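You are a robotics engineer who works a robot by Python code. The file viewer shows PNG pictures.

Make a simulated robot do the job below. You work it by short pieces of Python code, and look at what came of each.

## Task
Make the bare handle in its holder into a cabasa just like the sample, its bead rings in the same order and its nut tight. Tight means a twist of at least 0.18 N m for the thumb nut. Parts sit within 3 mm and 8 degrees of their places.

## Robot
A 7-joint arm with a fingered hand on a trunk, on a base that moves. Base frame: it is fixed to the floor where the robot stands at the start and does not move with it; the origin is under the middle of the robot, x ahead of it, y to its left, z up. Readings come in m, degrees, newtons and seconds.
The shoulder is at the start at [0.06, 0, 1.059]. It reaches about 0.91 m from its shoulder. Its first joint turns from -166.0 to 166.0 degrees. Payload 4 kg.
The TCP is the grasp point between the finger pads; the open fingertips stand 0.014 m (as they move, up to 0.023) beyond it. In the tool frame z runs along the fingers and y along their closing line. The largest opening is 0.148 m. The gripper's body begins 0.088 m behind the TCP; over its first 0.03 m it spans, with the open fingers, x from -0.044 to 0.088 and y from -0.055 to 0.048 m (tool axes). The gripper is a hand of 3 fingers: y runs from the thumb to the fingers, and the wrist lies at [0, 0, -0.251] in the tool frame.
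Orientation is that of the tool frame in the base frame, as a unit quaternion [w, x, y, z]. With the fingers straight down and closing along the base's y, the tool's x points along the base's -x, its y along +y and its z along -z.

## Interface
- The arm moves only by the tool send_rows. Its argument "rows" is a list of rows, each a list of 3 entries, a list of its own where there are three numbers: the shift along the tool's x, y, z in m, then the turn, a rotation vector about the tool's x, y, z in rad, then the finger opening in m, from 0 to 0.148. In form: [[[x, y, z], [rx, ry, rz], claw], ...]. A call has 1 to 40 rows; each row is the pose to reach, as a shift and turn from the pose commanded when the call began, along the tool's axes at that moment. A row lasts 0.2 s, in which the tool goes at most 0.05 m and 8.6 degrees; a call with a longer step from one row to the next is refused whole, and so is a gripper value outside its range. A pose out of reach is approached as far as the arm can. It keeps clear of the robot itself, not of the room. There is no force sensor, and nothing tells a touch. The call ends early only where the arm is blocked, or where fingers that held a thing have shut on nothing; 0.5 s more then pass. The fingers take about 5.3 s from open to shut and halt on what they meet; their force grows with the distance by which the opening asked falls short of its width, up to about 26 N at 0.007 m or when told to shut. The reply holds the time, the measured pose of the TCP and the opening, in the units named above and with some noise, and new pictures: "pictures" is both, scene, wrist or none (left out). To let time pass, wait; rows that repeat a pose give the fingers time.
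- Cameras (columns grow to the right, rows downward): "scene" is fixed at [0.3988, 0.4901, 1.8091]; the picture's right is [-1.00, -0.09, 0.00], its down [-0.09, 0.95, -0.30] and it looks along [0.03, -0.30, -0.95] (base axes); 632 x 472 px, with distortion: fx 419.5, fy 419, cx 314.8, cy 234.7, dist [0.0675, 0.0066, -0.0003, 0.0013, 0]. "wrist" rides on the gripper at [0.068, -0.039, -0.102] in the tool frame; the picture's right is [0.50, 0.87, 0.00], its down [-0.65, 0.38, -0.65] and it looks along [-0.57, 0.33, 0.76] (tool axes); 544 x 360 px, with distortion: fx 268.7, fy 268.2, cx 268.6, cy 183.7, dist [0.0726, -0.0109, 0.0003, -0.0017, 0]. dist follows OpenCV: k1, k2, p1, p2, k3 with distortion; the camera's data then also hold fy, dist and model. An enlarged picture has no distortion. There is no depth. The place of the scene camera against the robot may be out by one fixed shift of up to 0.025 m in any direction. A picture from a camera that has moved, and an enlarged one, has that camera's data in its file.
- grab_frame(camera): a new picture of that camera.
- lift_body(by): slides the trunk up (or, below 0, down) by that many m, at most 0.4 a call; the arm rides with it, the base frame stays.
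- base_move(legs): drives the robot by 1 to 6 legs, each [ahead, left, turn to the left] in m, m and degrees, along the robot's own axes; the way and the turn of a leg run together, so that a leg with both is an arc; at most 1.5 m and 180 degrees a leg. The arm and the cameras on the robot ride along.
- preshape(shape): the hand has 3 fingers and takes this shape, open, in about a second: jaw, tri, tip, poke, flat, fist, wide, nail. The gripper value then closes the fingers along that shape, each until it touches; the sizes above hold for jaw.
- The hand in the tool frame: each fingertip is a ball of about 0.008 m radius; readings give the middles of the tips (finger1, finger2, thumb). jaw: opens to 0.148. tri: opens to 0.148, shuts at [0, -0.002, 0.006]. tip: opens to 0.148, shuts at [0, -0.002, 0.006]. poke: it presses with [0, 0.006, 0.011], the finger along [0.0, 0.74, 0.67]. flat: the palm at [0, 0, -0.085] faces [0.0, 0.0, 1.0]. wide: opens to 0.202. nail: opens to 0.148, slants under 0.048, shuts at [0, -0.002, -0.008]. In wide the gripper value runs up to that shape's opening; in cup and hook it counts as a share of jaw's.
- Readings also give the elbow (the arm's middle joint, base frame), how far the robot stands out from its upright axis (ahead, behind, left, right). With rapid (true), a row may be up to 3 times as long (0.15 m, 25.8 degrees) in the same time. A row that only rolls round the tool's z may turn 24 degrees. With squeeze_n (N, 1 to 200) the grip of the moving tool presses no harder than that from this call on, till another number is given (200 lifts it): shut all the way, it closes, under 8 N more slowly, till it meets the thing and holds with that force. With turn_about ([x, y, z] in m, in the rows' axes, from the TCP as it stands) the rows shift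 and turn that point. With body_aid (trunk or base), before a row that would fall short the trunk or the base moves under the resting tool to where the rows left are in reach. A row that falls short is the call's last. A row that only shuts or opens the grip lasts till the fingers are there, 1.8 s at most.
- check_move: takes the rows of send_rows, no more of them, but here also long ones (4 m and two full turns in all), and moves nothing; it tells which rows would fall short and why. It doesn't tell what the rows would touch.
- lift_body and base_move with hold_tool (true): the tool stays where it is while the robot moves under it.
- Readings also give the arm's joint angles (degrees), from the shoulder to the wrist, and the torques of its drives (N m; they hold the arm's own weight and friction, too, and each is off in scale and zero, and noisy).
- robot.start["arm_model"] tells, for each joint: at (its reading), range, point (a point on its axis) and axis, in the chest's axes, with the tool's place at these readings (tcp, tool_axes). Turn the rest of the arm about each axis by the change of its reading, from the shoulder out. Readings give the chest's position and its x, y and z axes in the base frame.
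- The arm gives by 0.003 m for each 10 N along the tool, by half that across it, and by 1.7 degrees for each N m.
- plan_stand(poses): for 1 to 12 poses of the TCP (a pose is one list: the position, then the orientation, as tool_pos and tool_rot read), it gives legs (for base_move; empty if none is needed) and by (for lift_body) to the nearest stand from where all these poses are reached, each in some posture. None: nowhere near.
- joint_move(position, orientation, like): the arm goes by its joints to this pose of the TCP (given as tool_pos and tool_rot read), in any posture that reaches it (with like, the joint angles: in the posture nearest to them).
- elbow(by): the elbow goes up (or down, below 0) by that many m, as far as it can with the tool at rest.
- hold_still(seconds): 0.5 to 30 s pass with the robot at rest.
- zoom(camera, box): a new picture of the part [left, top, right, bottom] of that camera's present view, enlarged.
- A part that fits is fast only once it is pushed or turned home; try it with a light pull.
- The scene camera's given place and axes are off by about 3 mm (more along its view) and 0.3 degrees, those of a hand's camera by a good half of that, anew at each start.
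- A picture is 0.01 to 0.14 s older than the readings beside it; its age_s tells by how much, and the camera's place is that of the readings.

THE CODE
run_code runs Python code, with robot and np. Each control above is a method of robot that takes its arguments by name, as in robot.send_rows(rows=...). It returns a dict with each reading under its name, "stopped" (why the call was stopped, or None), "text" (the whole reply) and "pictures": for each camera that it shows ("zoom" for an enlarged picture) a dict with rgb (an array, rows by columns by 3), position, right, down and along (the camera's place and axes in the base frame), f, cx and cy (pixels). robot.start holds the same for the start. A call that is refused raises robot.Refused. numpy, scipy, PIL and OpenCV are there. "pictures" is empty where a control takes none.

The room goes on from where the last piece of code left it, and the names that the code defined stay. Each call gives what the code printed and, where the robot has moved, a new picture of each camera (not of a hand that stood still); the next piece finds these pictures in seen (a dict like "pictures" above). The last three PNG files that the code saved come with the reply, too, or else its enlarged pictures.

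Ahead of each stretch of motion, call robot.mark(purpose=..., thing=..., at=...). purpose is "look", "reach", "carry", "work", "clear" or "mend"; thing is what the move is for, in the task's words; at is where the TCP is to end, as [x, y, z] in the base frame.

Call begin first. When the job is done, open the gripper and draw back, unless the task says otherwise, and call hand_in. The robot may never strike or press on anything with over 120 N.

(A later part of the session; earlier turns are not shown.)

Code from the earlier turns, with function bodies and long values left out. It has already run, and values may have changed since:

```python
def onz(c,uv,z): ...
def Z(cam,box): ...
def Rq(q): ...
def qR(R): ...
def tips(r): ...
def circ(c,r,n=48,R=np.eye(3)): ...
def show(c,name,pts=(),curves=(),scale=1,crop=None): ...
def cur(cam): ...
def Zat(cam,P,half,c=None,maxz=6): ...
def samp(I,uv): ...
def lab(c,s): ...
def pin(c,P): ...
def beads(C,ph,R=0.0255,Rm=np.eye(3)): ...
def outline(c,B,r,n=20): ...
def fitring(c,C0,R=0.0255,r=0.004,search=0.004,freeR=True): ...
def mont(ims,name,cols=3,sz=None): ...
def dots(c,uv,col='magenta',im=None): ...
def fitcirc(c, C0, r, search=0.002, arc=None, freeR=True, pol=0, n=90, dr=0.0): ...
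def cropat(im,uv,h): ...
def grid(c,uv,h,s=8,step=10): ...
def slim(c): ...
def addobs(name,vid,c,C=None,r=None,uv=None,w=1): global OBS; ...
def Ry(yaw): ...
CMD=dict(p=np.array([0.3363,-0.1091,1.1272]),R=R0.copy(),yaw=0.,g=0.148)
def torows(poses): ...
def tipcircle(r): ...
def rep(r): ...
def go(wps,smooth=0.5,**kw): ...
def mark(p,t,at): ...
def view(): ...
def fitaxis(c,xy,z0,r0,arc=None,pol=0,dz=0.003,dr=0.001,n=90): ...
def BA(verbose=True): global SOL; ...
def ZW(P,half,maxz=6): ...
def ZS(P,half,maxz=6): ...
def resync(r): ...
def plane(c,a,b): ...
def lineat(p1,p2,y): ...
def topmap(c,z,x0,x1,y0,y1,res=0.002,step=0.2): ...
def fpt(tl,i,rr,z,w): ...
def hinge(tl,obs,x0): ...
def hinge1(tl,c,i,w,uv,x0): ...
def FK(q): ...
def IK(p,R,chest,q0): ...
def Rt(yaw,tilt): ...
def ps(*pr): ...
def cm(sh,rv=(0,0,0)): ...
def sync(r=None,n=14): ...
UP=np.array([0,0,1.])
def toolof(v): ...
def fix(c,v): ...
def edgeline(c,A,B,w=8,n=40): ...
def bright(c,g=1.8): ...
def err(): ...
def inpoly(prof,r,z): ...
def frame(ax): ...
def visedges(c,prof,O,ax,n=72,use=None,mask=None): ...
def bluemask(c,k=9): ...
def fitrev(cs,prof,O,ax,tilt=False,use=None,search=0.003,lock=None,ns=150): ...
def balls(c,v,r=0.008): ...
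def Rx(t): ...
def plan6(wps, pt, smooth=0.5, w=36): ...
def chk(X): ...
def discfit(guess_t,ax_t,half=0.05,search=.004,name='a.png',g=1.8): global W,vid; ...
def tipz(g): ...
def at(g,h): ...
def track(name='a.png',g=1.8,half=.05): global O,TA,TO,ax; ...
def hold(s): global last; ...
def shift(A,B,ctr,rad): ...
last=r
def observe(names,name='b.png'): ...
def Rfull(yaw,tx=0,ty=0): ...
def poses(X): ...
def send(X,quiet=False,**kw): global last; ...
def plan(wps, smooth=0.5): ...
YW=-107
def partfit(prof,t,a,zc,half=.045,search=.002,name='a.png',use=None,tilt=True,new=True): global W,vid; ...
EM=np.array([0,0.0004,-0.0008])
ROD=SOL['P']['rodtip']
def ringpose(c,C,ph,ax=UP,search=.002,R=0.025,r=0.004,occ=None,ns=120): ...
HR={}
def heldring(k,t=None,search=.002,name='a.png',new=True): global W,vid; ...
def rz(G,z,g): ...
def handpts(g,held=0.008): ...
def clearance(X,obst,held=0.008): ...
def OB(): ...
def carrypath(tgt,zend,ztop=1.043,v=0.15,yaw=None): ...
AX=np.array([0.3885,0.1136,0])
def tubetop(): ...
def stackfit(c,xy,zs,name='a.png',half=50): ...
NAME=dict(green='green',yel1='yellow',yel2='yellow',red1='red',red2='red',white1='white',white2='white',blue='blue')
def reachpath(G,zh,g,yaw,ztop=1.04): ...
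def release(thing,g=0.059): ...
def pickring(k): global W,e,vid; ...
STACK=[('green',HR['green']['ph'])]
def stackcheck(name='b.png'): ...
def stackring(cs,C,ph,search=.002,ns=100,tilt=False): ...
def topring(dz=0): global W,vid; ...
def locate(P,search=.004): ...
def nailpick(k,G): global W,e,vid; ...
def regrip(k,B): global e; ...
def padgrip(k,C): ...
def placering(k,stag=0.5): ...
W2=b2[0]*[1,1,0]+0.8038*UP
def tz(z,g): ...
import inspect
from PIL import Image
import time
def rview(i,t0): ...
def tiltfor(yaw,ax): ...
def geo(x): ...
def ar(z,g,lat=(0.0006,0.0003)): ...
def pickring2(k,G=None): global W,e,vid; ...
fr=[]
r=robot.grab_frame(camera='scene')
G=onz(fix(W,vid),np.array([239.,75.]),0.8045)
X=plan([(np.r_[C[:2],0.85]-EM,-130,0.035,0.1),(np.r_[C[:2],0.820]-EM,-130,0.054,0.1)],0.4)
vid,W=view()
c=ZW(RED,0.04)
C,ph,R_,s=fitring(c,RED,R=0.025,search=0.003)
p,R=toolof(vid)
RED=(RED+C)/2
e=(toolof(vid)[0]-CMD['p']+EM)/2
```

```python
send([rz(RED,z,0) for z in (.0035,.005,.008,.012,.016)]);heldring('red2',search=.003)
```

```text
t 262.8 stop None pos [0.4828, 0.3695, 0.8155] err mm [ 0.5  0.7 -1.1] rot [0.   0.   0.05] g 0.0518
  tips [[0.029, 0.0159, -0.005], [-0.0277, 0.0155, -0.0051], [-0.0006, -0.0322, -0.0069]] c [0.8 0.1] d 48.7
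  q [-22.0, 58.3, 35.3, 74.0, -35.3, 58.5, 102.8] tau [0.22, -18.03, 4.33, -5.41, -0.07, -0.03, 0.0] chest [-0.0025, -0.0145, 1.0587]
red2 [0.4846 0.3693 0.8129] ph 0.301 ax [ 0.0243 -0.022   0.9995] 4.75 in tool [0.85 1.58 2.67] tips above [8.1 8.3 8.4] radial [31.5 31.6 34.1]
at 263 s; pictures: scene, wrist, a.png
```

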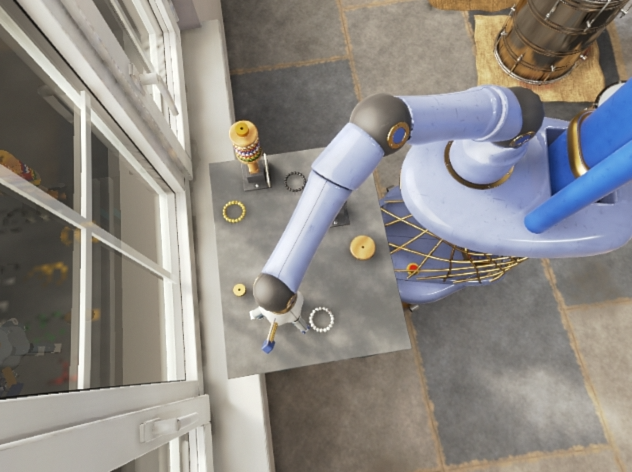

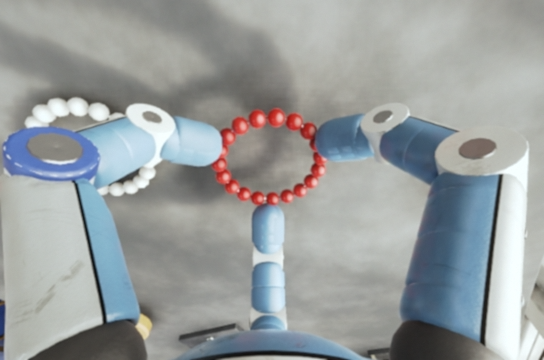

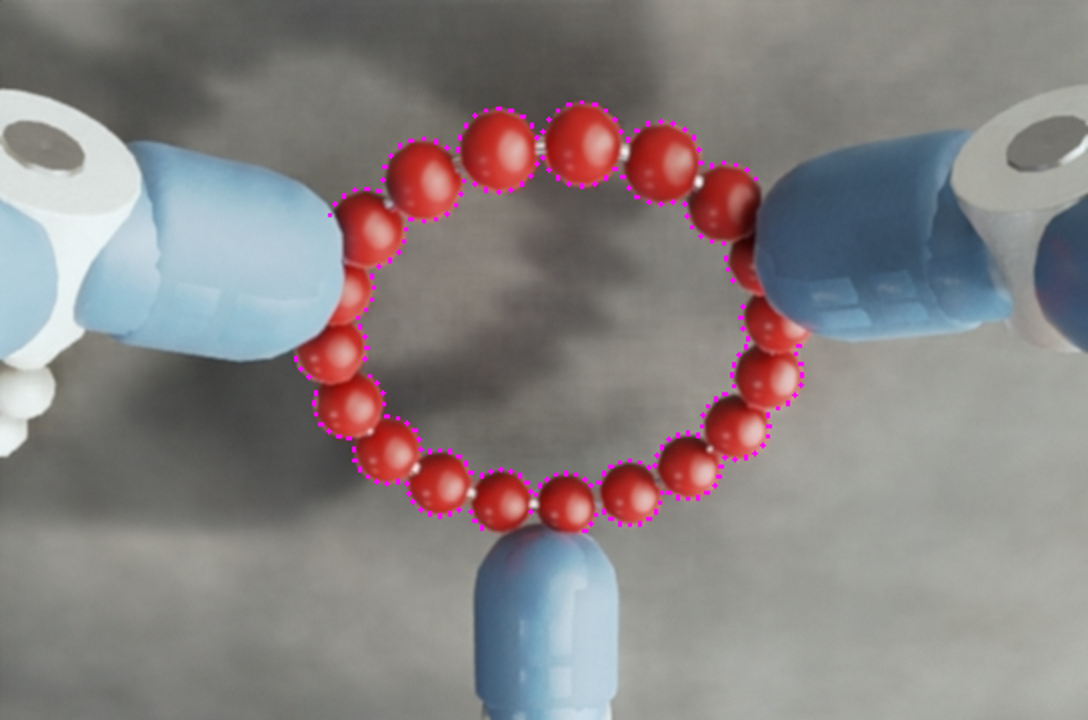

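```python
def carrypath(tgt,zend,ztop=1.043,v=0.11,yaw=None):
    p=CMD['p'].copy();d=tgt[:2]-p[:2];L=np.linalg.norm(d);u=d/L;yaw=YW if yaw is None else yaw
    return plan([(p+0.025*UP+np.r_[u*0.01,0],None,None,v*.6),(np.r_[tgt[:2]-u*min(L,0.125),0.985],yaw,None,v),(np.r_[tgt[:2]-u*min(L,0.085),ztop],yaw,None,v),(np.r_[tgt[:2],ztop-.003],yaw,None,v),(np.r_[tgt[:2],zend],yaw,None,0.06)],0.6)
placering('red2')
c,C,im=topring();im.resize((1088,720)).save('a.png')
```

```text
-111.7 ['every row is in reach'] {'rod': np.float64(13.4), 'head': np.float64(4.8), 'sample': np.float64(153.8), 'rings': np.float64(30.7)}
red2 [0.3899 0.1132 1.0047] ph 0.613 ax [ 0.0241 -0.029   0.9993] 4.97 in tool [0.69 1.85 2.75] tips above [7.4 8.8 8.4] radial [31.5 31.2 32.9]
tube top [0.3896 0.1133 0.9968] 0.01676 5.34
offset [-0.3102  0.1414 -7.9063]
t 269.6 stop None pos [0.3862, 0.1129, 0.9801] err mm [-0.6 -0.2  0.1] rot [-0.13  0.19 -0.18] g 0.0524
  tips [[0.0281, 0.0173, -0.0047], [-0.0277, 0.0155, -0.0051], [0.0002, -0.0308, -0.0066]] c [0.7 1.1] d 47.7
  q [29.0, 9.0, 53.8, 120.3, -8.9, 54.9, 51.4] tau [-0.12, -6.64, 1.38, -5.55, -0.1, -0.05, 0.08] chest [-0.0018, -0.0134, 1.0586]
top ring [0.3885 0.112  0.9764] 0.619 3.98 nominal z 0.9745 in tool [0.05 2.31 3.77]
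at 270 s; pictures: scene, wrist, b.png, a.png
```

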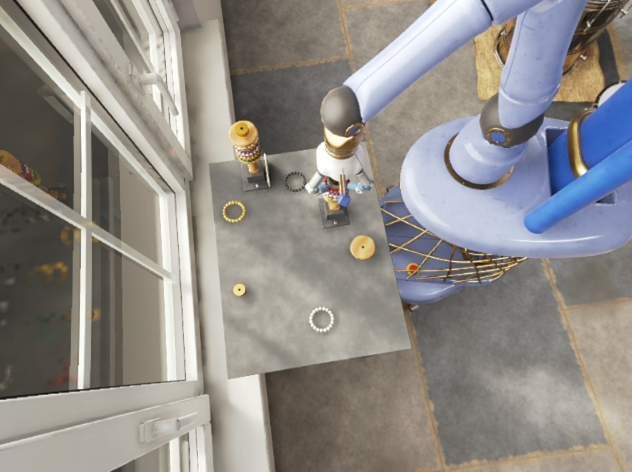

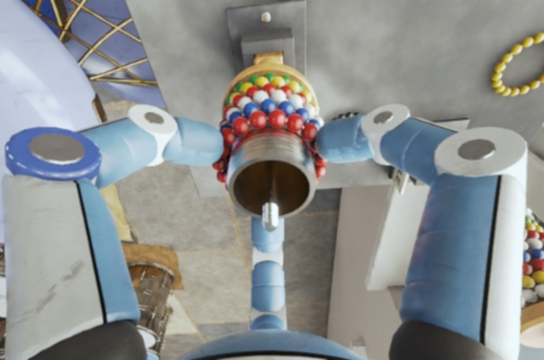

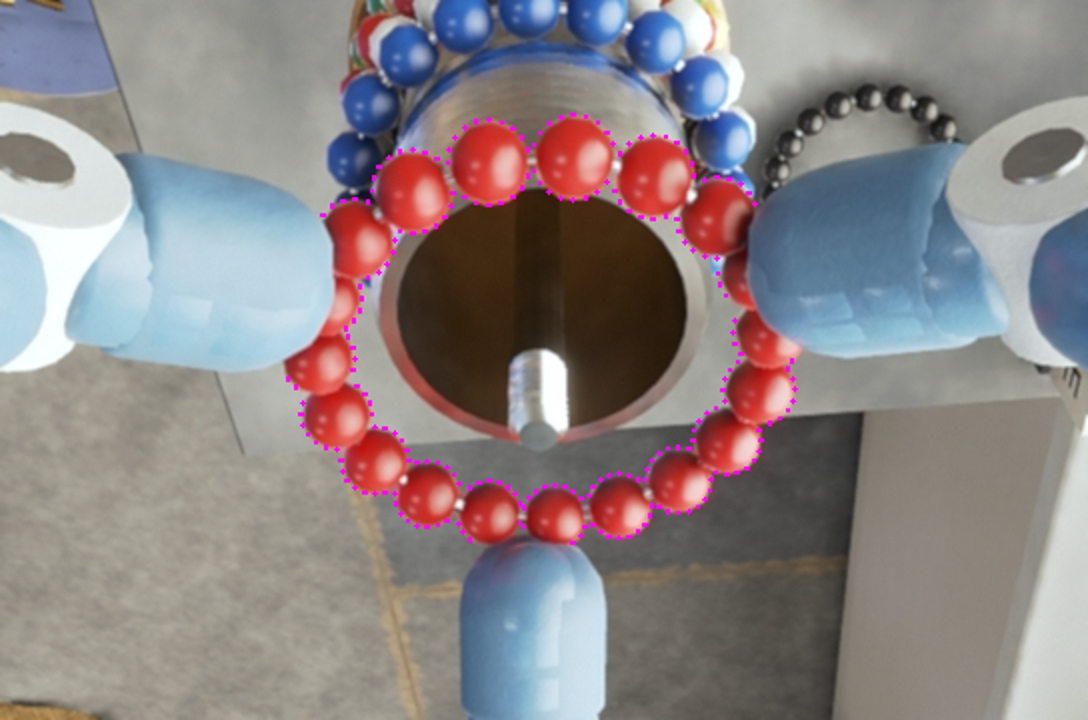

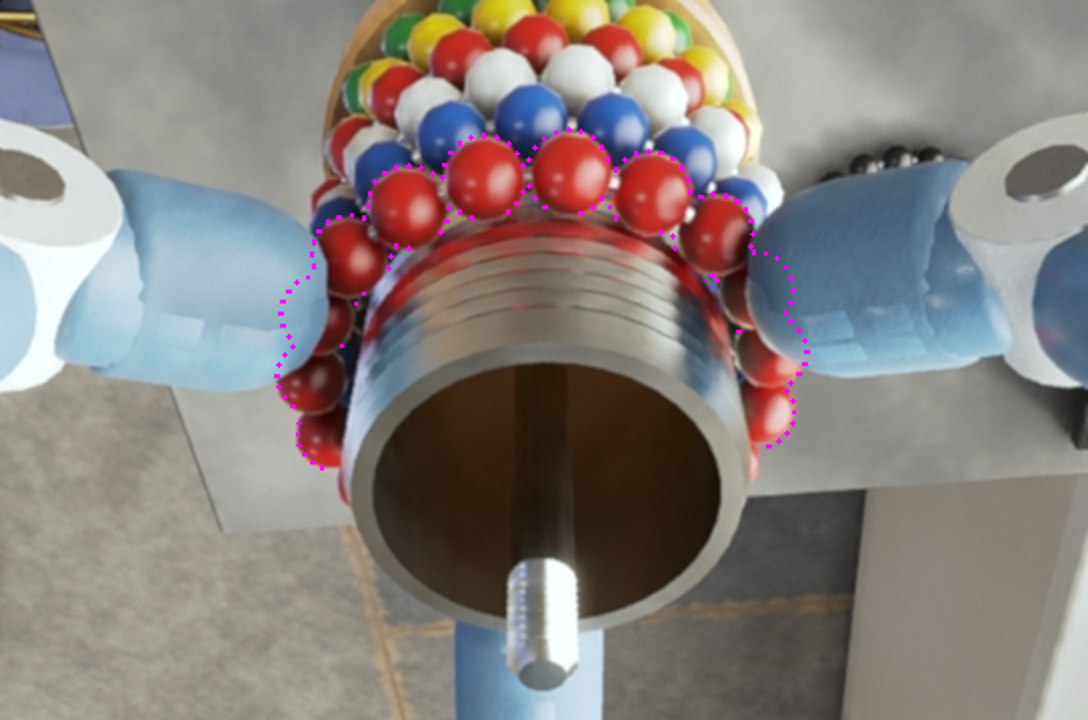

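```python
G=SOL['P']['yel1'];print(G)
g0=CMD['g'];CMD['g']=0.059
for y in (-107,-95,-85,-75):
    X=reachpath(G,0.820,0.053,y);print(y,clearance(X[3:],dict(OB(),head=(ROD[:2],.026,.997)),held=-.02),chk(X),len(X))
CMD['g']=g0
```

```text
[0.6366 0.1351 0.8038]
-107 {'rod': np.float64(17.5), 'head': np.float64(32.7), 'sample': np.float64(-14.0)} ['every row is in reach'] 16
-95 {'rod': np.float64(17.2), 'head': np.float64(32.7), 'sample': np.float64(-10.6)} ['every row is in reach'] 16
-85 {'rod': np.float64(17.4), 'head': np.float64(34.1), 'sample': np.float64(-4.2)} ['every row is in reach'] 16
-75 {'rod': np.float64(17.6), 'head': np.float64(32.4), 'sample': np.float64(1.2)} ['every row is in reach'] 18
at 270 s; pictures: scene, wrist
```

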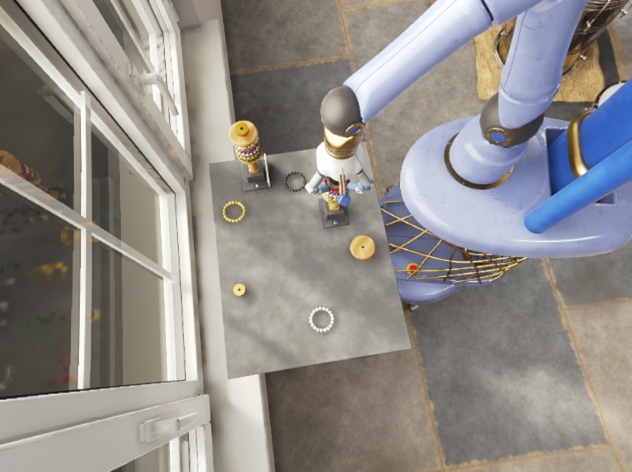

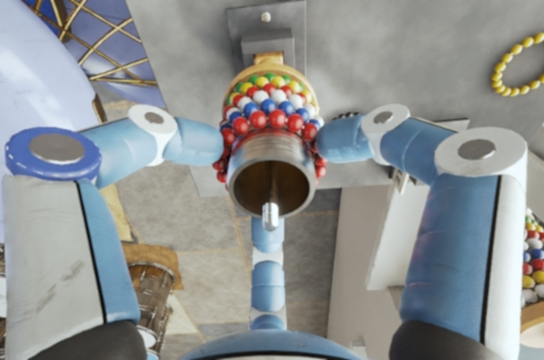

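```python
def gripring(k,G):
    global vid,W,e
    vid,W=view();c=ZW(G,0.04);C,ph,R,s=fitring(c,G,R=0.025,search=0.003);print(k,'seen',np.round((C-G)*1e3,1),round(ph,3),round(R,5),round(s,2),'w',last['grip_width'])
    assert np.linalg.norm(C-G)<0.004
    C=(2*C+G)/3;e=(toolof(vid)[0]-CMD['p']+EM)/2;HR[k]=dict(ph=ph,ta=np.array([0,0,-1.]),yaw=CMD['yaw'],G=C);g=CMD['g']
    send([rz(C,*x) for x in ((.016,g),(.011,g),(.007,g),(.005,g),(.0042,g),(.0035,0),(.003,0),(.003,0),(.003,0))],squeeze_n=26)
    heldring(k,[0,0,.001],search=.002,name=None)
    mark('carry',NAME[k]+' bead ring',[AX[0],AX[1],0.94+0.008*len(STACK)])
    send([rz(C,z,0) for z in (.0035,.005,.008,.012,.016)]);heldring(k,search=.003)
g0=CMD['g'];CMD['g']=0.059;p=CMD['p'].copy()
X=plan([(np.r_[p[:2],1.04],None,None,0.13),(np.r_[0.478,0.16,1.04],-95,None,0.18),(np.r_[0.535,0.19,0.975],-82,None,0.2),(np.r_[0.63,0.155,0.87],-82,None,0.2),(np.r_[G[:2],0.82]-EM,-82,None,0.12)],0.5);X[5:,4]=0.053;CMD['g']=g0
cl=clearance(X[3:],dict(OB(),head=(ROD[:2],.026,.997)),held=-.02);ck=chk(X);print(cl,ck)
assert cl['sample']>25 and ck==['every row is in reach']
release('red bead ring')
mark('reach','yellow bead ring',[G[0],G[1],0.804]);send(X)
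gripring('yel1',G)
```

```text
{'rod': np.float64(20.9), 'head': np.float64(30.7), 'sample': np.float64(33.2)} ['every row is in reach']
t 274.6 stop None pos [0.6365, 0.1361, 0.8206] err mm [-0.1  1.4 -0.2] rot [-0.25  0.06  0.03] g 0.0528
  tips [[0.0304, 0.0164, -0.0055], [-0.0301, 0.0181, -0.0051], [-0.0002, -0.0347, -0.0057]] c [-0.3  0.1] d 53.6
  q [5.9, 64.3, 41.6, 64.3, -41.3, 65.4, 27.5] tau [0.15, -19.71, 4.83, -4.61, -0.06, -0.12, 0.07] chest [-0.0017, -0.0135, 1.059]
yel1 seen [0.6 0.7 0. ] -0.016 0.02515 5.84 w 0.0528
t 276.7 stop None pos [0.638, 0.1347, 0.8064] err mm [ 1.  -0.   2.6] rot [-0.16 -0.01  0.03] g 0.0513
  tips [[0.0281, 0.0161, -0.0066], [-0.0279, 0.0168, -0.0059], [-0.0006, -0.0325, -0.0062]] c [-0.1 -0. ] d 49.0
  q [5.6, 65.5, 40.8, 64.3, -41.6, 64.0, 27.6] tau [0.31, -17.05, 3.58, -4.03, -0.12, 0.32, 0.01] chest [-0.0019, -0.0135, 1.059]
yel1 [0.6378 0.1353 0.8047] ph 0.009 ax [ 0.0004 -0.0012  1.    ] 5.86 in tool [0.73 0.13 1.27] tips above [7.8 7.3 7.5] radial [31.7 33.1 32.7]
t 278.2 stop None pos [0.6364, 0.1355, 0.8171] err mm [-0.6  0.8  0.3] rot [-0.09  0.08  0.03] g 0.0511
  tips [[0.0281, 0.0161, -0.0066], [-0.0279, 0.0168, -0.0059], [-0.0006, -0.0325, -0.0062]] c [-0.1 -0. ] d 49.0
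  q [6.5, 65.1, 42.9, 64.4, -42.9, 65.6, 28.1] tau [-0.14, -19.28, 4.81, -4.97, -0.03, 0.03, 0.01] chest [-0.0016, -0.0134, 1.0589]
yel1 [0.6364 0.1358 0.8142] ph 0.025 ax [-0.007  -0.0022  1.    ] 5.22 in tool [ 0.6  -0.02  2.65] tips above [9.  8.5 9.1] radial [31.9 33.1 32.4]
at 278 s; pictures: scene, wrist, a.png
```

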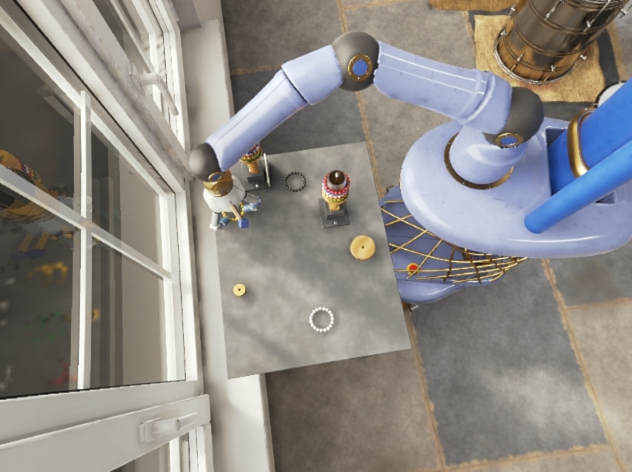

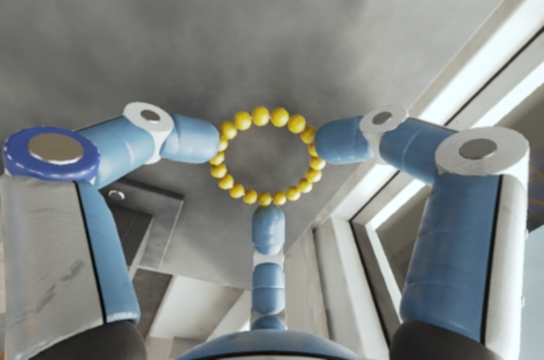

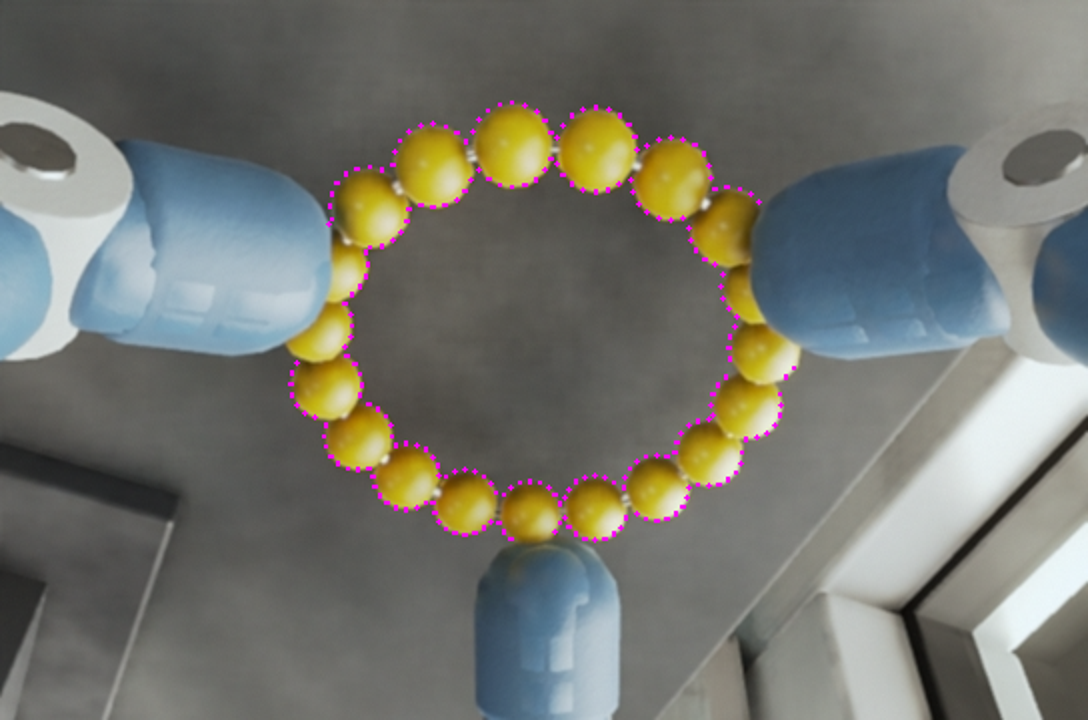

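```python
print(last['elbow'])
carry0=carrypath
def carrypath(tgt,zend,ztop=1.043,v=0.11,yaw=None):
    return plan([(np.r_[0.605,0.17,0.83],None,None,v*.6),(np.r_[0.54,0.195,0.885],-88,None,v*.9),(np.r_[0.50,0.178,0.985],yaw,None,v),(np.r_[0.463,0.155,ztop],yaw,None,v),(np.r_[tgt[:2],ztop-.003],yaw,None,v),(np.r_[tgt[:2],zend],yaw,None,0.06)],0.6)
try: placering('yel1')
finally: carrypath=carry0
c,C,im=topring();im.resize((1088,720)).save('a.png')
```

```text
[0.3742, -0.0273, 1.1771]
-114.7 ['every row is in reach'] {'rod': np.float64(13.5), 'head': np.float64(4.8), 'sample': np.float64(34.3), 'rings': np.float64(22.7)}
yel1 [0.3891 0.1124 1.0061] ph -0.541 ax [-0.0128 -0.0038  0.9999] 5.43 in tool [ 0.64 -0.09  2.64] tips above [8.8 8.6 7.2] radial [32.  33.2 32.9]
tube top [0.3894 0.1119 0.9968] 0.01686 5.47
offset [ 0.2597 -0.5276 -9.2769]
t 285.1 stop None pos [0.3892, 0.1129, 0.9868] err mm [ 0.5  0.6 -1. ] rot [0.07 0.32 0.17] g 0.0514
  tips [[0.0281, 0.0161, -0.0066], [-0.0279, 0.0168, -0.0059], [-0.0007, -0.0331, -0.0041]] c [-0.1 -0.4] d 49.4
  q [28.9, 8.5, 53.3, 119.2, -8.1, 56.2, 53.3] tau [0.15, -7.05, 1.53, -5.61, 0.08, -0.09, 0.01] chest [-0.0017, -0.0135, 1.0589]
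top ring [0.3895 0.1135 0.9839] -0.543 4.2 nominal z 0.9825 in tool [ 0.63 -0.1   2.73]
at 285 s; pictures: scene, wrist, b.png, a.png
```

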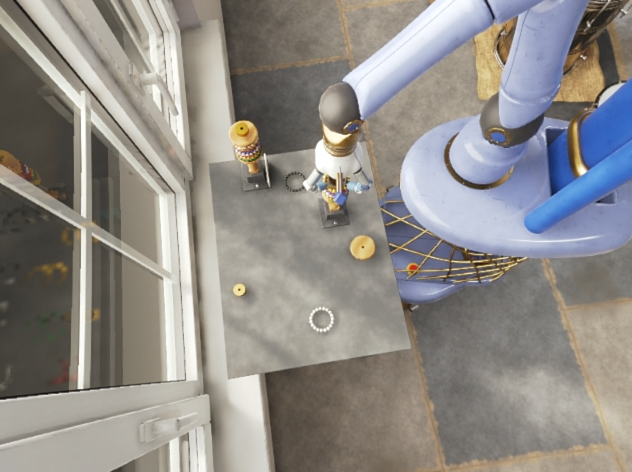

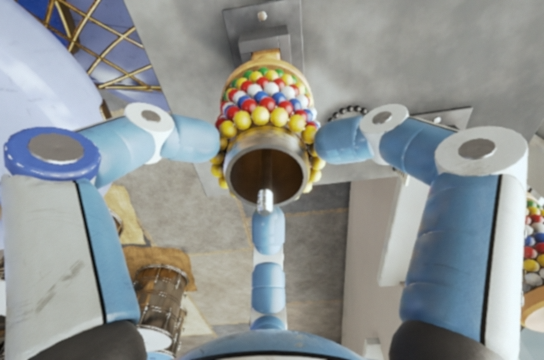

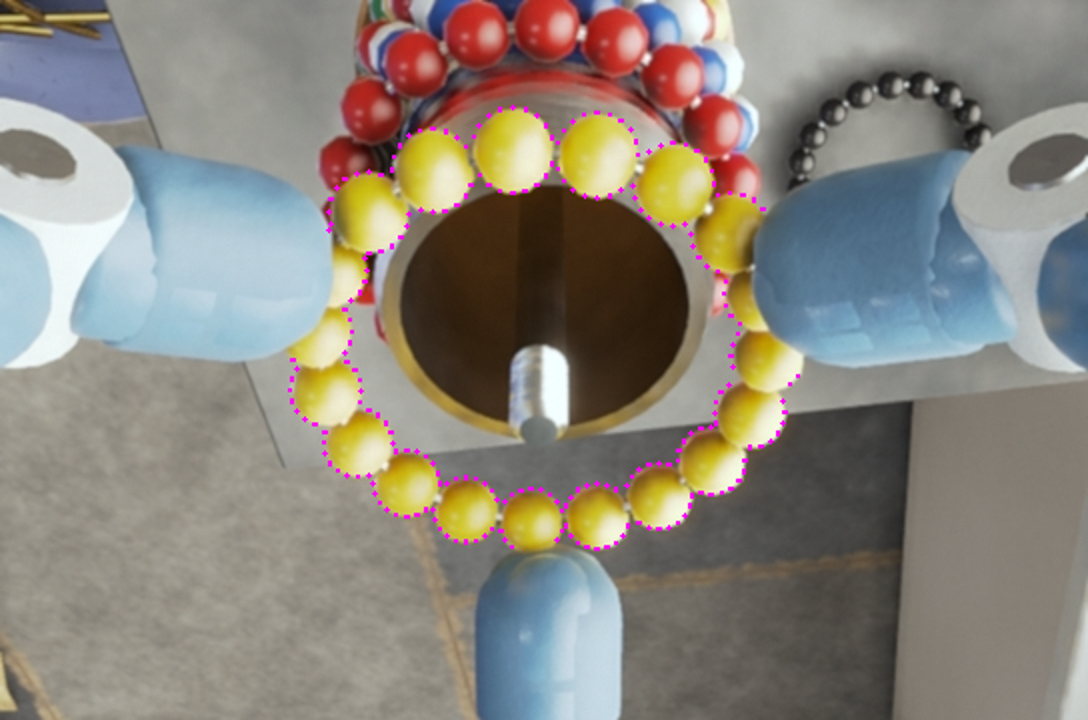

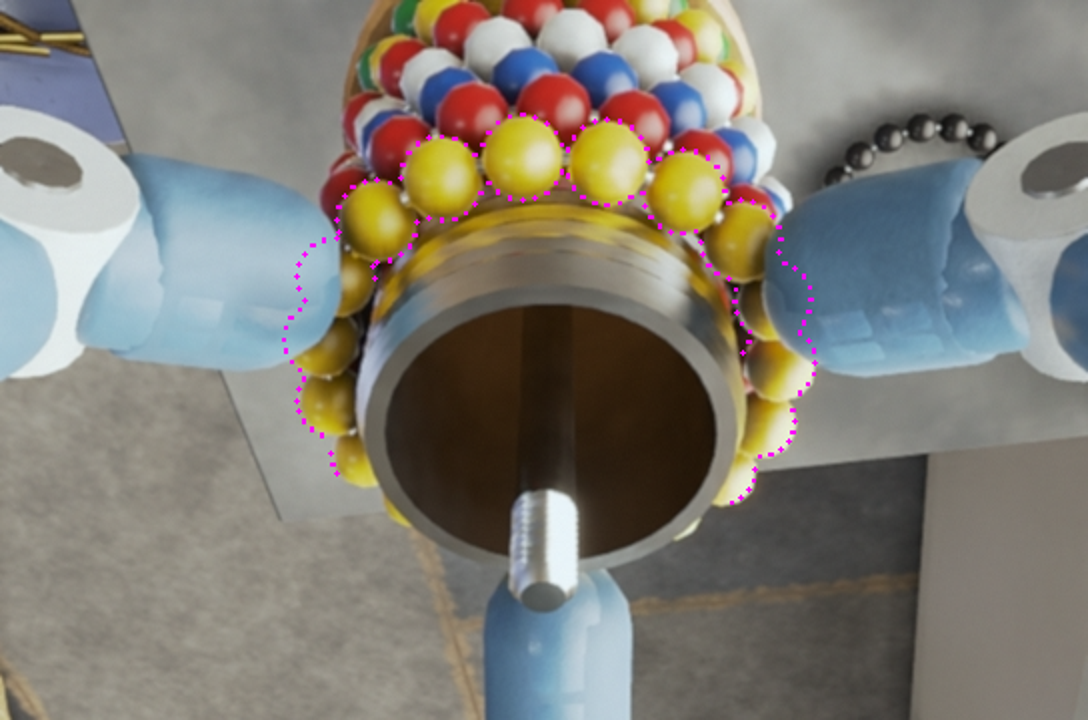

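```python
o=locate(np.r_[W2[:2],0.8043]);print(o)
G=np.array(o if np.ndim(o[0])==0 else o[0],float);assert np.linalg.norm(G[:2]-W2[:2])<0.005
g0=CMD['g'];CMD['g']=0.059
X=reachpath(G,0.820,0.059,YW);X[5:,4]=0.053;CMD['g']=g0
cl=clearance(X[3:],dict(OB(),head=(ROD[:2],.03,.997)),held=-.02);ck=chk(X);print(cl,ck)
assert cl['sample']>25 and ck==['every row is in reach']
release('yellow bead ring')
mark('reach','white bead ring',[G[0],G[1],0.804]);send(X)
gripring('white2',G)
```

```text
[0.3965 0.3841 0.8043] 0.293 0.025 6.36
(array([0.3965, 0.3841, 0.8043]), np.float64(0.2926122850174733))
{'rod': np.float64(13.7), 'head': np.float64(32.2), 'sample': np.float64(162.8)} ['every row is in reach']
t 289.8 stop None pos [0.3966, 0.3844, 0.8197] err mm [ 0.1  0.7 -1.1] rot [-0.07  0.09 -0.25] g 0.0516
  tips [[0.0297, 0.0174, -0.005], [-0.0299, 0.0171, -0.005], [0.0, -0.0339, -0.0061]] c [-0.   0.4] d 52.5
  q [-23.4, 52.6, 39.7, 89.0, -39.2, 53.2, 93.5] tau [0.39, -17.55, 4.59, -4.33, -0.14, -0.13, 0.07] chest [-0.0013, -0.0129, 1.0583]
white2 seen [-0.1 -0.2  0. ] 0.292 0.025 5.53 w 0.0516
t 292.4 stop None pos [0.3966, 0.3829, 0.8054] err mm [ 0.1 -0.8  1.5] rot [-0.02 -0.16 -0.25] g 0.0507
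  tips [[0.03, 0.0161, -0.0065], [-0.0282, 0.0159, -0.0055], [0.0005, -0.0322, -0.007]] c [1.  0.7] d 49.8
  q [-24.1, 53.7, 38.5, 89.3, -39.9, 51.4, 94.1] tau [0.07, -15.0, 4.09, -3.56, -0.07, -0.23, -0.03] chest [-0.0015, -0.0131, 1.0583]
white2 [0.398  0.3833 0.8039] ph 0.324 ax [-0.0017  0.0003  1.    ] 5.83 in tool [0.88 1.13 1.26] tips above [7.8 6.7 8.3] radial [32.7 32.6 33.3]
t 293.9 stop None pos [0.3962, 0.383, 0.8168] err mm [-0.3 -0.7 -0.1] rot [-0.07  0.09  0.01] g 0.0509
  tips [[0.029, 0.0149, -0.0054], [-0.0264, 0.0171, -0.0072], [0.0005, -0.0322, -0.007]] c [ 0.7 -0.1] d 48.2
  q [-23.6, 52.6, 39.1, 89.3, -39.0, 52.5, 93.4] tau [0.15, -17.37, 4.58, -4.77, 0.01, 0.01, 0.0] chest [-0.0013, -0.0129, 1.0583]
white2 [0.3981 0.3838 0.8155] ph 0.35 ax [-0.0016  0.0121  0.9999] 4.39 in tool [1.52 1.22 1.4 ] tips above [7.  8.2 8.6] radial [30.6 32.2 33.4]
at 294 s; pictures: scene, wrist, a.png
```

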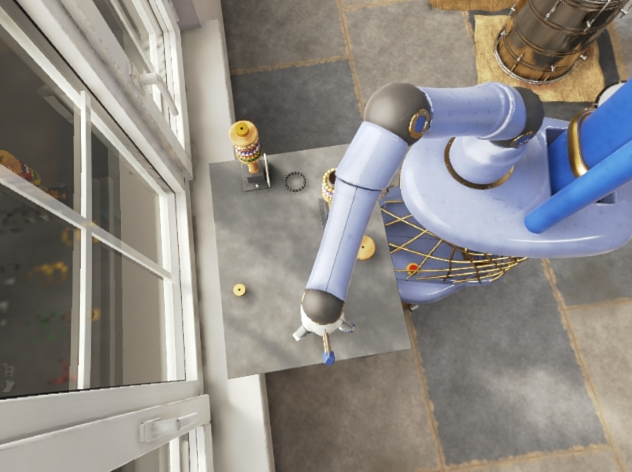

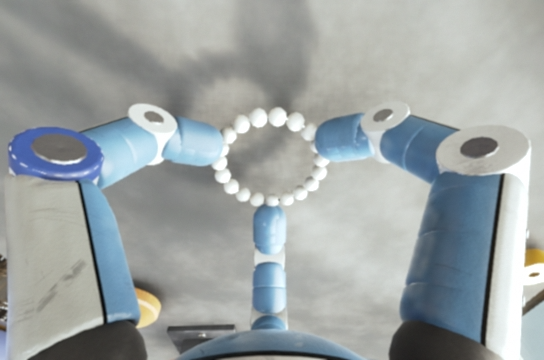

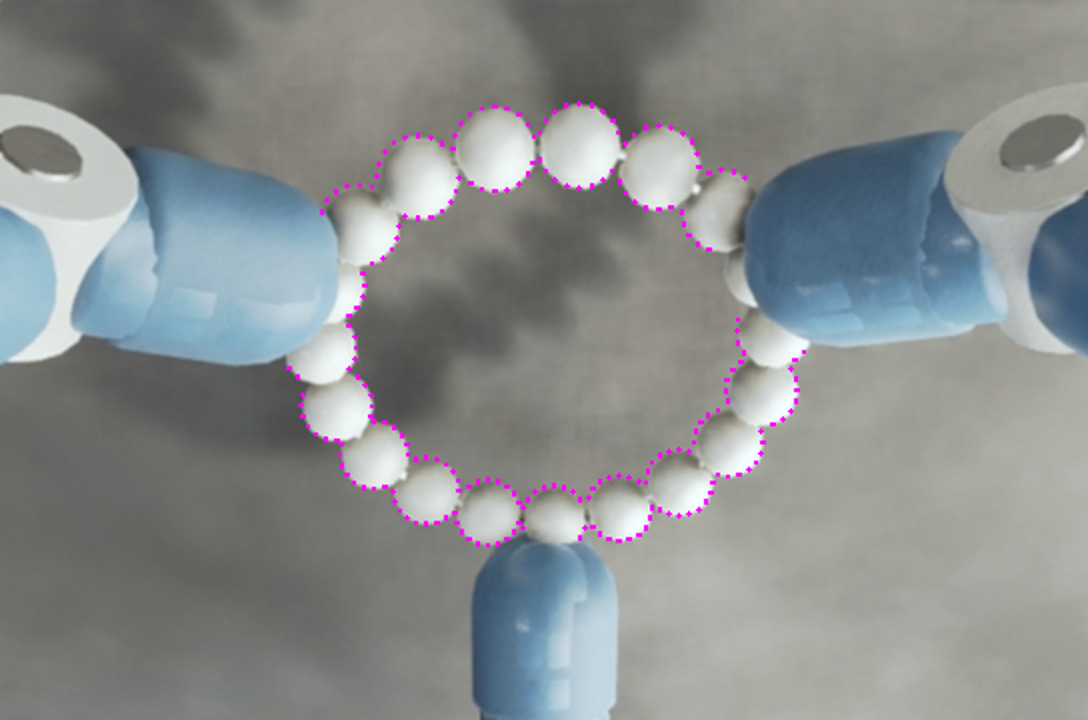

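```python
placering('white2')
c,C,im=topring();im.resize((1088,720)).save('a.png')
```

```text
-110.6 ['every row is in reach'] {'rod': np.float64(14.8), 'head': np.float64(4.6), 'sample': np.float64(153.9), 'rings': np.float64(14.7)}
white2 [0.3895 0.1125 1.0051] ph 0.256 ax [-0.0006 -0.007   1.    ] 5.27 in tool [0.57 1.02 1.81] tips above [7.2 8.3 8.1] radial [31.2 32.3 33.6]
tube top [0.3899 0.1132 0.9968] 0.01686 6.17
offset [ 0.3876  0.7833 -8.3251]
t 300.3 stop None pos [0.3879, 0.1131, 0.9939] err mm [ 0.5  0.4 -1.1] rot [0.12 0.22 0.12] g 0.0513
  tips [[0.028, 0.0158, -0.0056], [-0.0278, 0.0139, -0.0065], [0.0003, -0.0326, -0.0062]] c [ 0.6 -0.7] d 47.9
  q [31.5, 7.6, 55.9, 118.8, -7.3, 57.3, 48.8] tau [0.47, -6.38, 1.54, -5.66, 0.04, -0.07, -0.01] chest [-0.0012, -0.013, 1.058]
top ring [0.3889 0.1131 0.9917] 0.256 4.42 nominal z 0.9905 in tool [0.33 1.11 2.25]
at 300 s; pictures: scene, wrist, b.png, a.png
```

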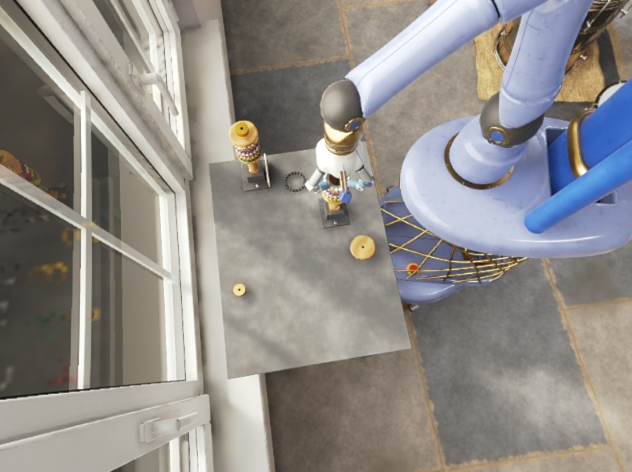

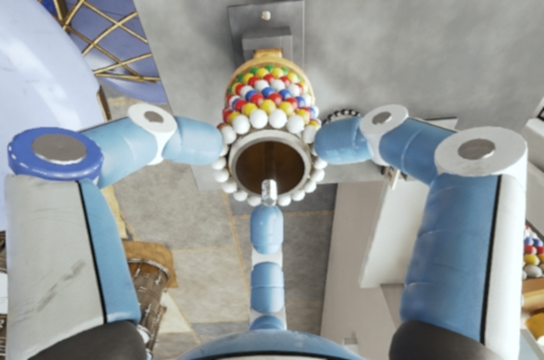

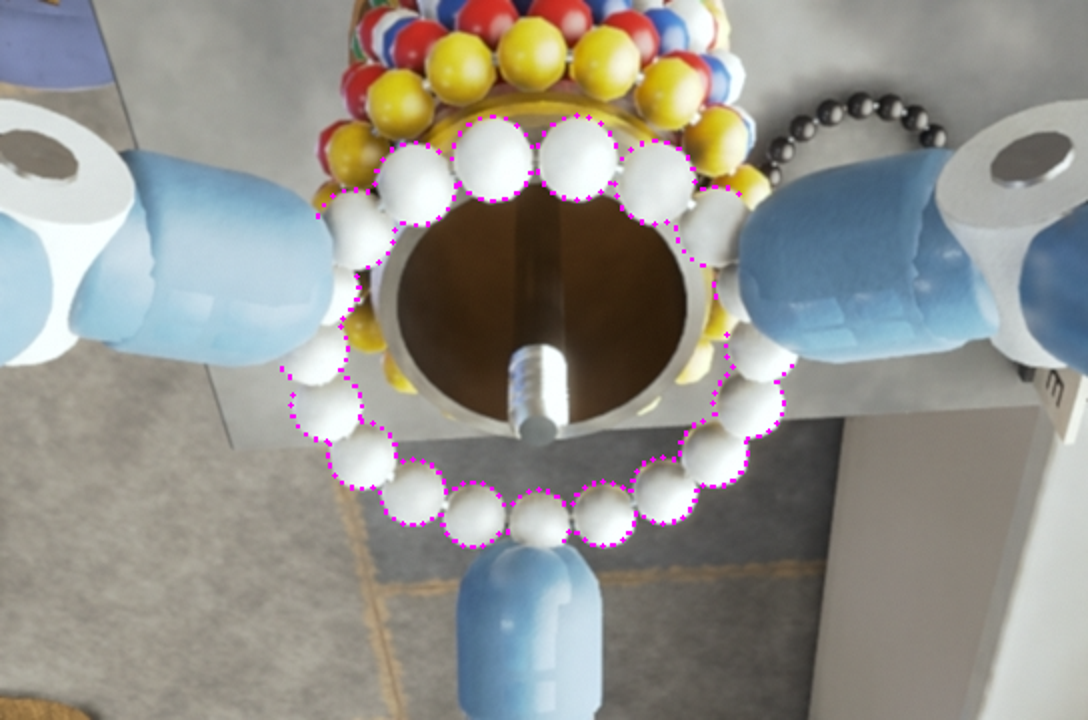

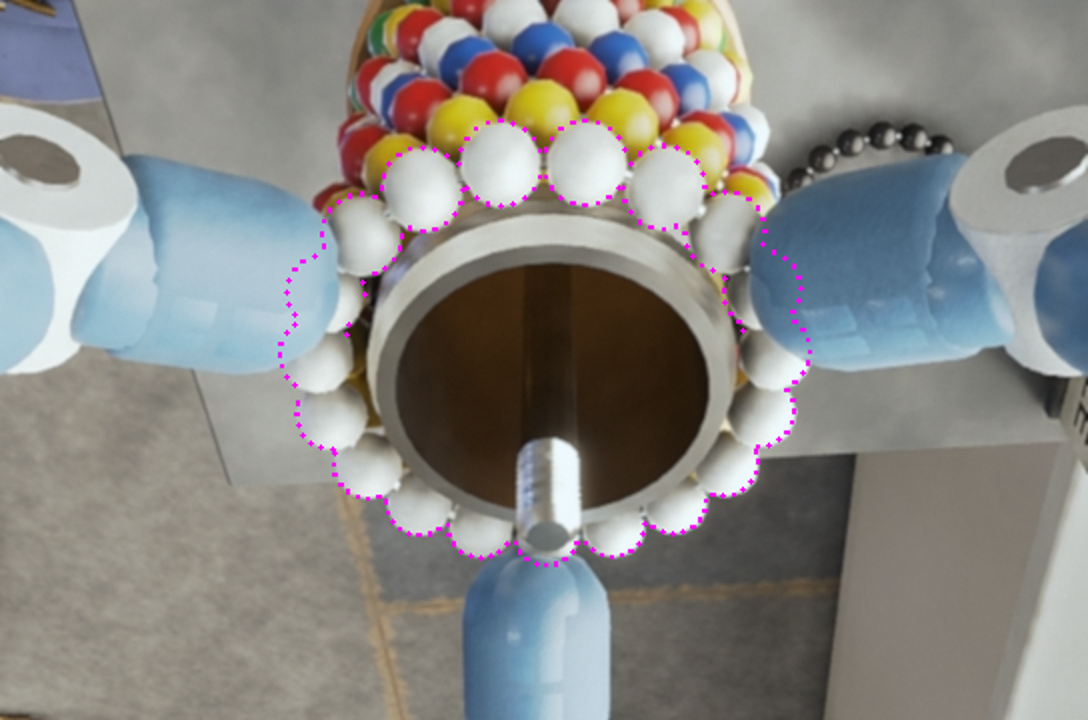

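```python
vid,W=view();c=ZW(ROD,0.008);Image.fromarray(c['rgb']).resize((1088,720),Image.LANCZOS).save('a.png')
th=np.linspace(0,2*np.pi,24,endpoint=False);ring=lambda P,r:P+r*np.c_[np.cos(th),np.sin(th),0*th]
dots(c,pin(c,np.r_[ring(ROD,.002),ring(ROD-.001*UP,.003)])).resize((1088,720)).save('b.png');crod=c;print(ROD,toolof(vid)[0],last['tool_pos'])
```

```text
[0.3881 0.1142 1.0191] [0.3877 0.1132 0.9939] [0.3879, 0.1131, 0.9939]
at 300 s; pictures: a.png, b.png
```

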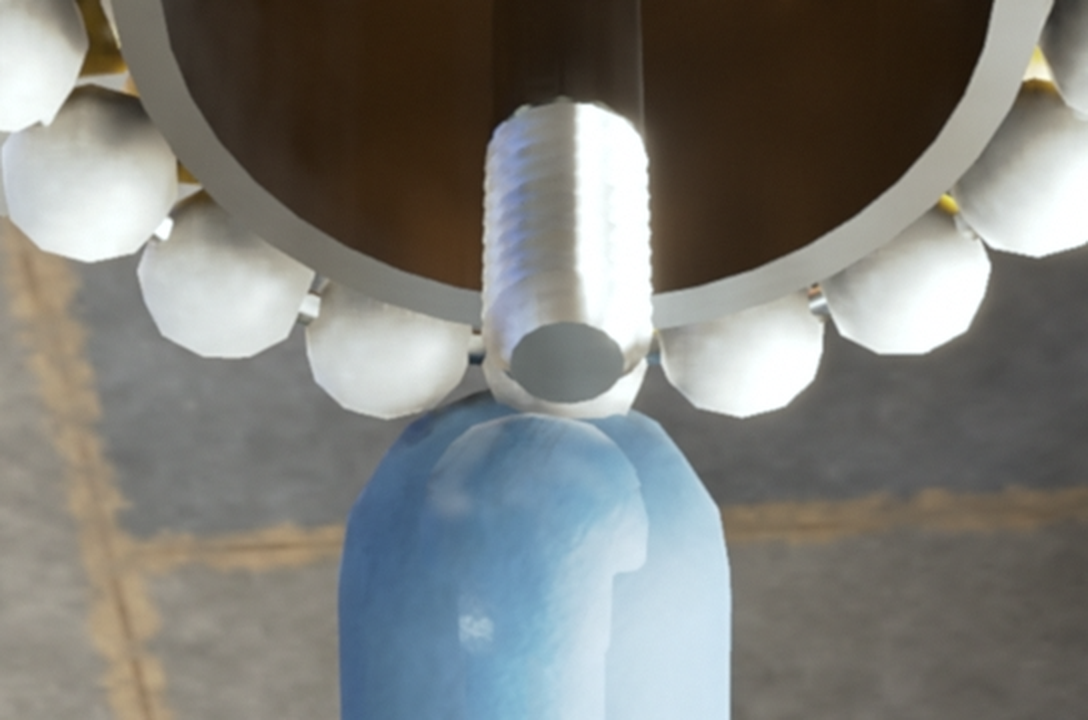

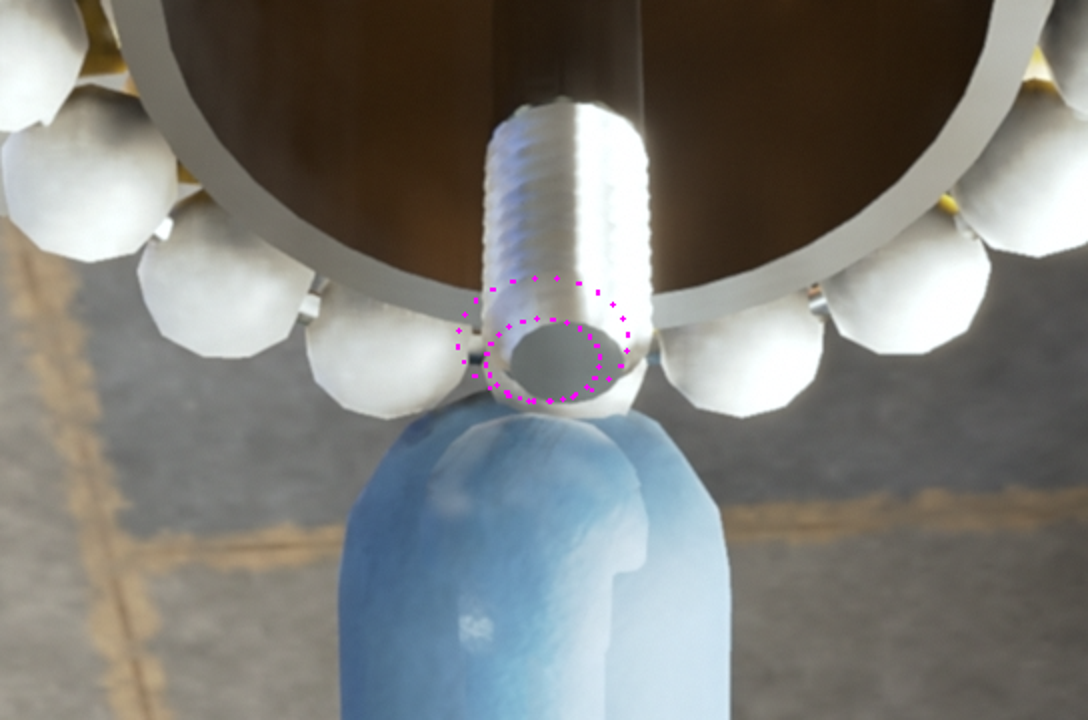

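```python
Ct,rr,s,_=fitcirc(crod,ROD+[0.0008,0,0],0.002,0.0006,pol=-1);print('rod',Ct,rr,s);tt=tubetop();print('rod-tube',(Ct-tt)[:2]*1e3)
RODS=[Ct]
D2=SOL['P']['disc2'].copy();print(D2)
g0=CMD['g'];CMD['g']=0.059;p=CMD['p'].copy();YD=-122
X=plan([(np.r_[p[:2],1.04],None,0.066,0.12),(np.r_[D2[:2]+0.1*(p[:2]-D2[:2]),1.04],YD,0.066,0.16),(np.r_[D2[:2],0.97]-EM,YD,None,0.18),(np.r_[D2[:2],0.87]-EM,YD,None,0.2),(np.r_[D2[:2],0.832]-EM,YD,None,0.12)],0.5);CMD['g']=g0
cl=clearance(X[3:],dict(OB(),holder=(ROD[:2],.035,.9),plate=(ROD[:2],.055,.81)),held=-.02);ck=chk(X);print(cl,ck)
assert cl['head']>15 and cl['holder']>15 and ck==['every row is in reach']
release('white bead ring')
mark('reach','upper wooden disc',[D2[0],D2[1],0.811]);send(X)
vid,W=view();p,R=toolof(vid)
O,ax=discfit(R.T@(D2-p),np.array([0,0,1.]),search=.002,g=1)
```

```text
rod [0.3889 0.1142 1.0191] 0.001973177401948732 4.916880130767822
tube top [0.3895 0.1132 0.9968] 0.01677 5.64
rod-tube [-0.6611  1.0267]
[0.3108 0.2056 0.8167]
{'rod': np.float64(18.1), 'head': np.float64(29.6), 'sample': np.float64(180.2), 'holder': np.float64(33.1), 'plate': np.float64(31.7)} ['every row is in reach']
t 304.8 stop None pos [0.3091, 0.2063, 0.8317] err mm [-1.7  1.1 -1.1] rot [ 0.1   0.06 -0.26] g 0.0657
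  tips [[0.035, 0.0207, 0.0021], [-0.0357, 0.0205, 0.0021], [-0.0003, -0.0401, 0.0021]] c [-0.3  0.5] d 65.3
  q [-2.6, 28.7, 43.4, 132.4, -38.5, 31.7, 108.6] tau [0.35, -10.46, 2.84, -3.35, -0.09, -0.14, 0.02] chest [-0.0014, -0.013, 1.0582]
disc [0.3105 0.2056 0.817 ] [ 0.0053  0.0029 -1.    ] 4.7 in tool mm [ 0.25  1.54 14.87] axis [0.0021 0.0045 1.    ]
at 305 s; pictures: scene, wrist, a.png
```

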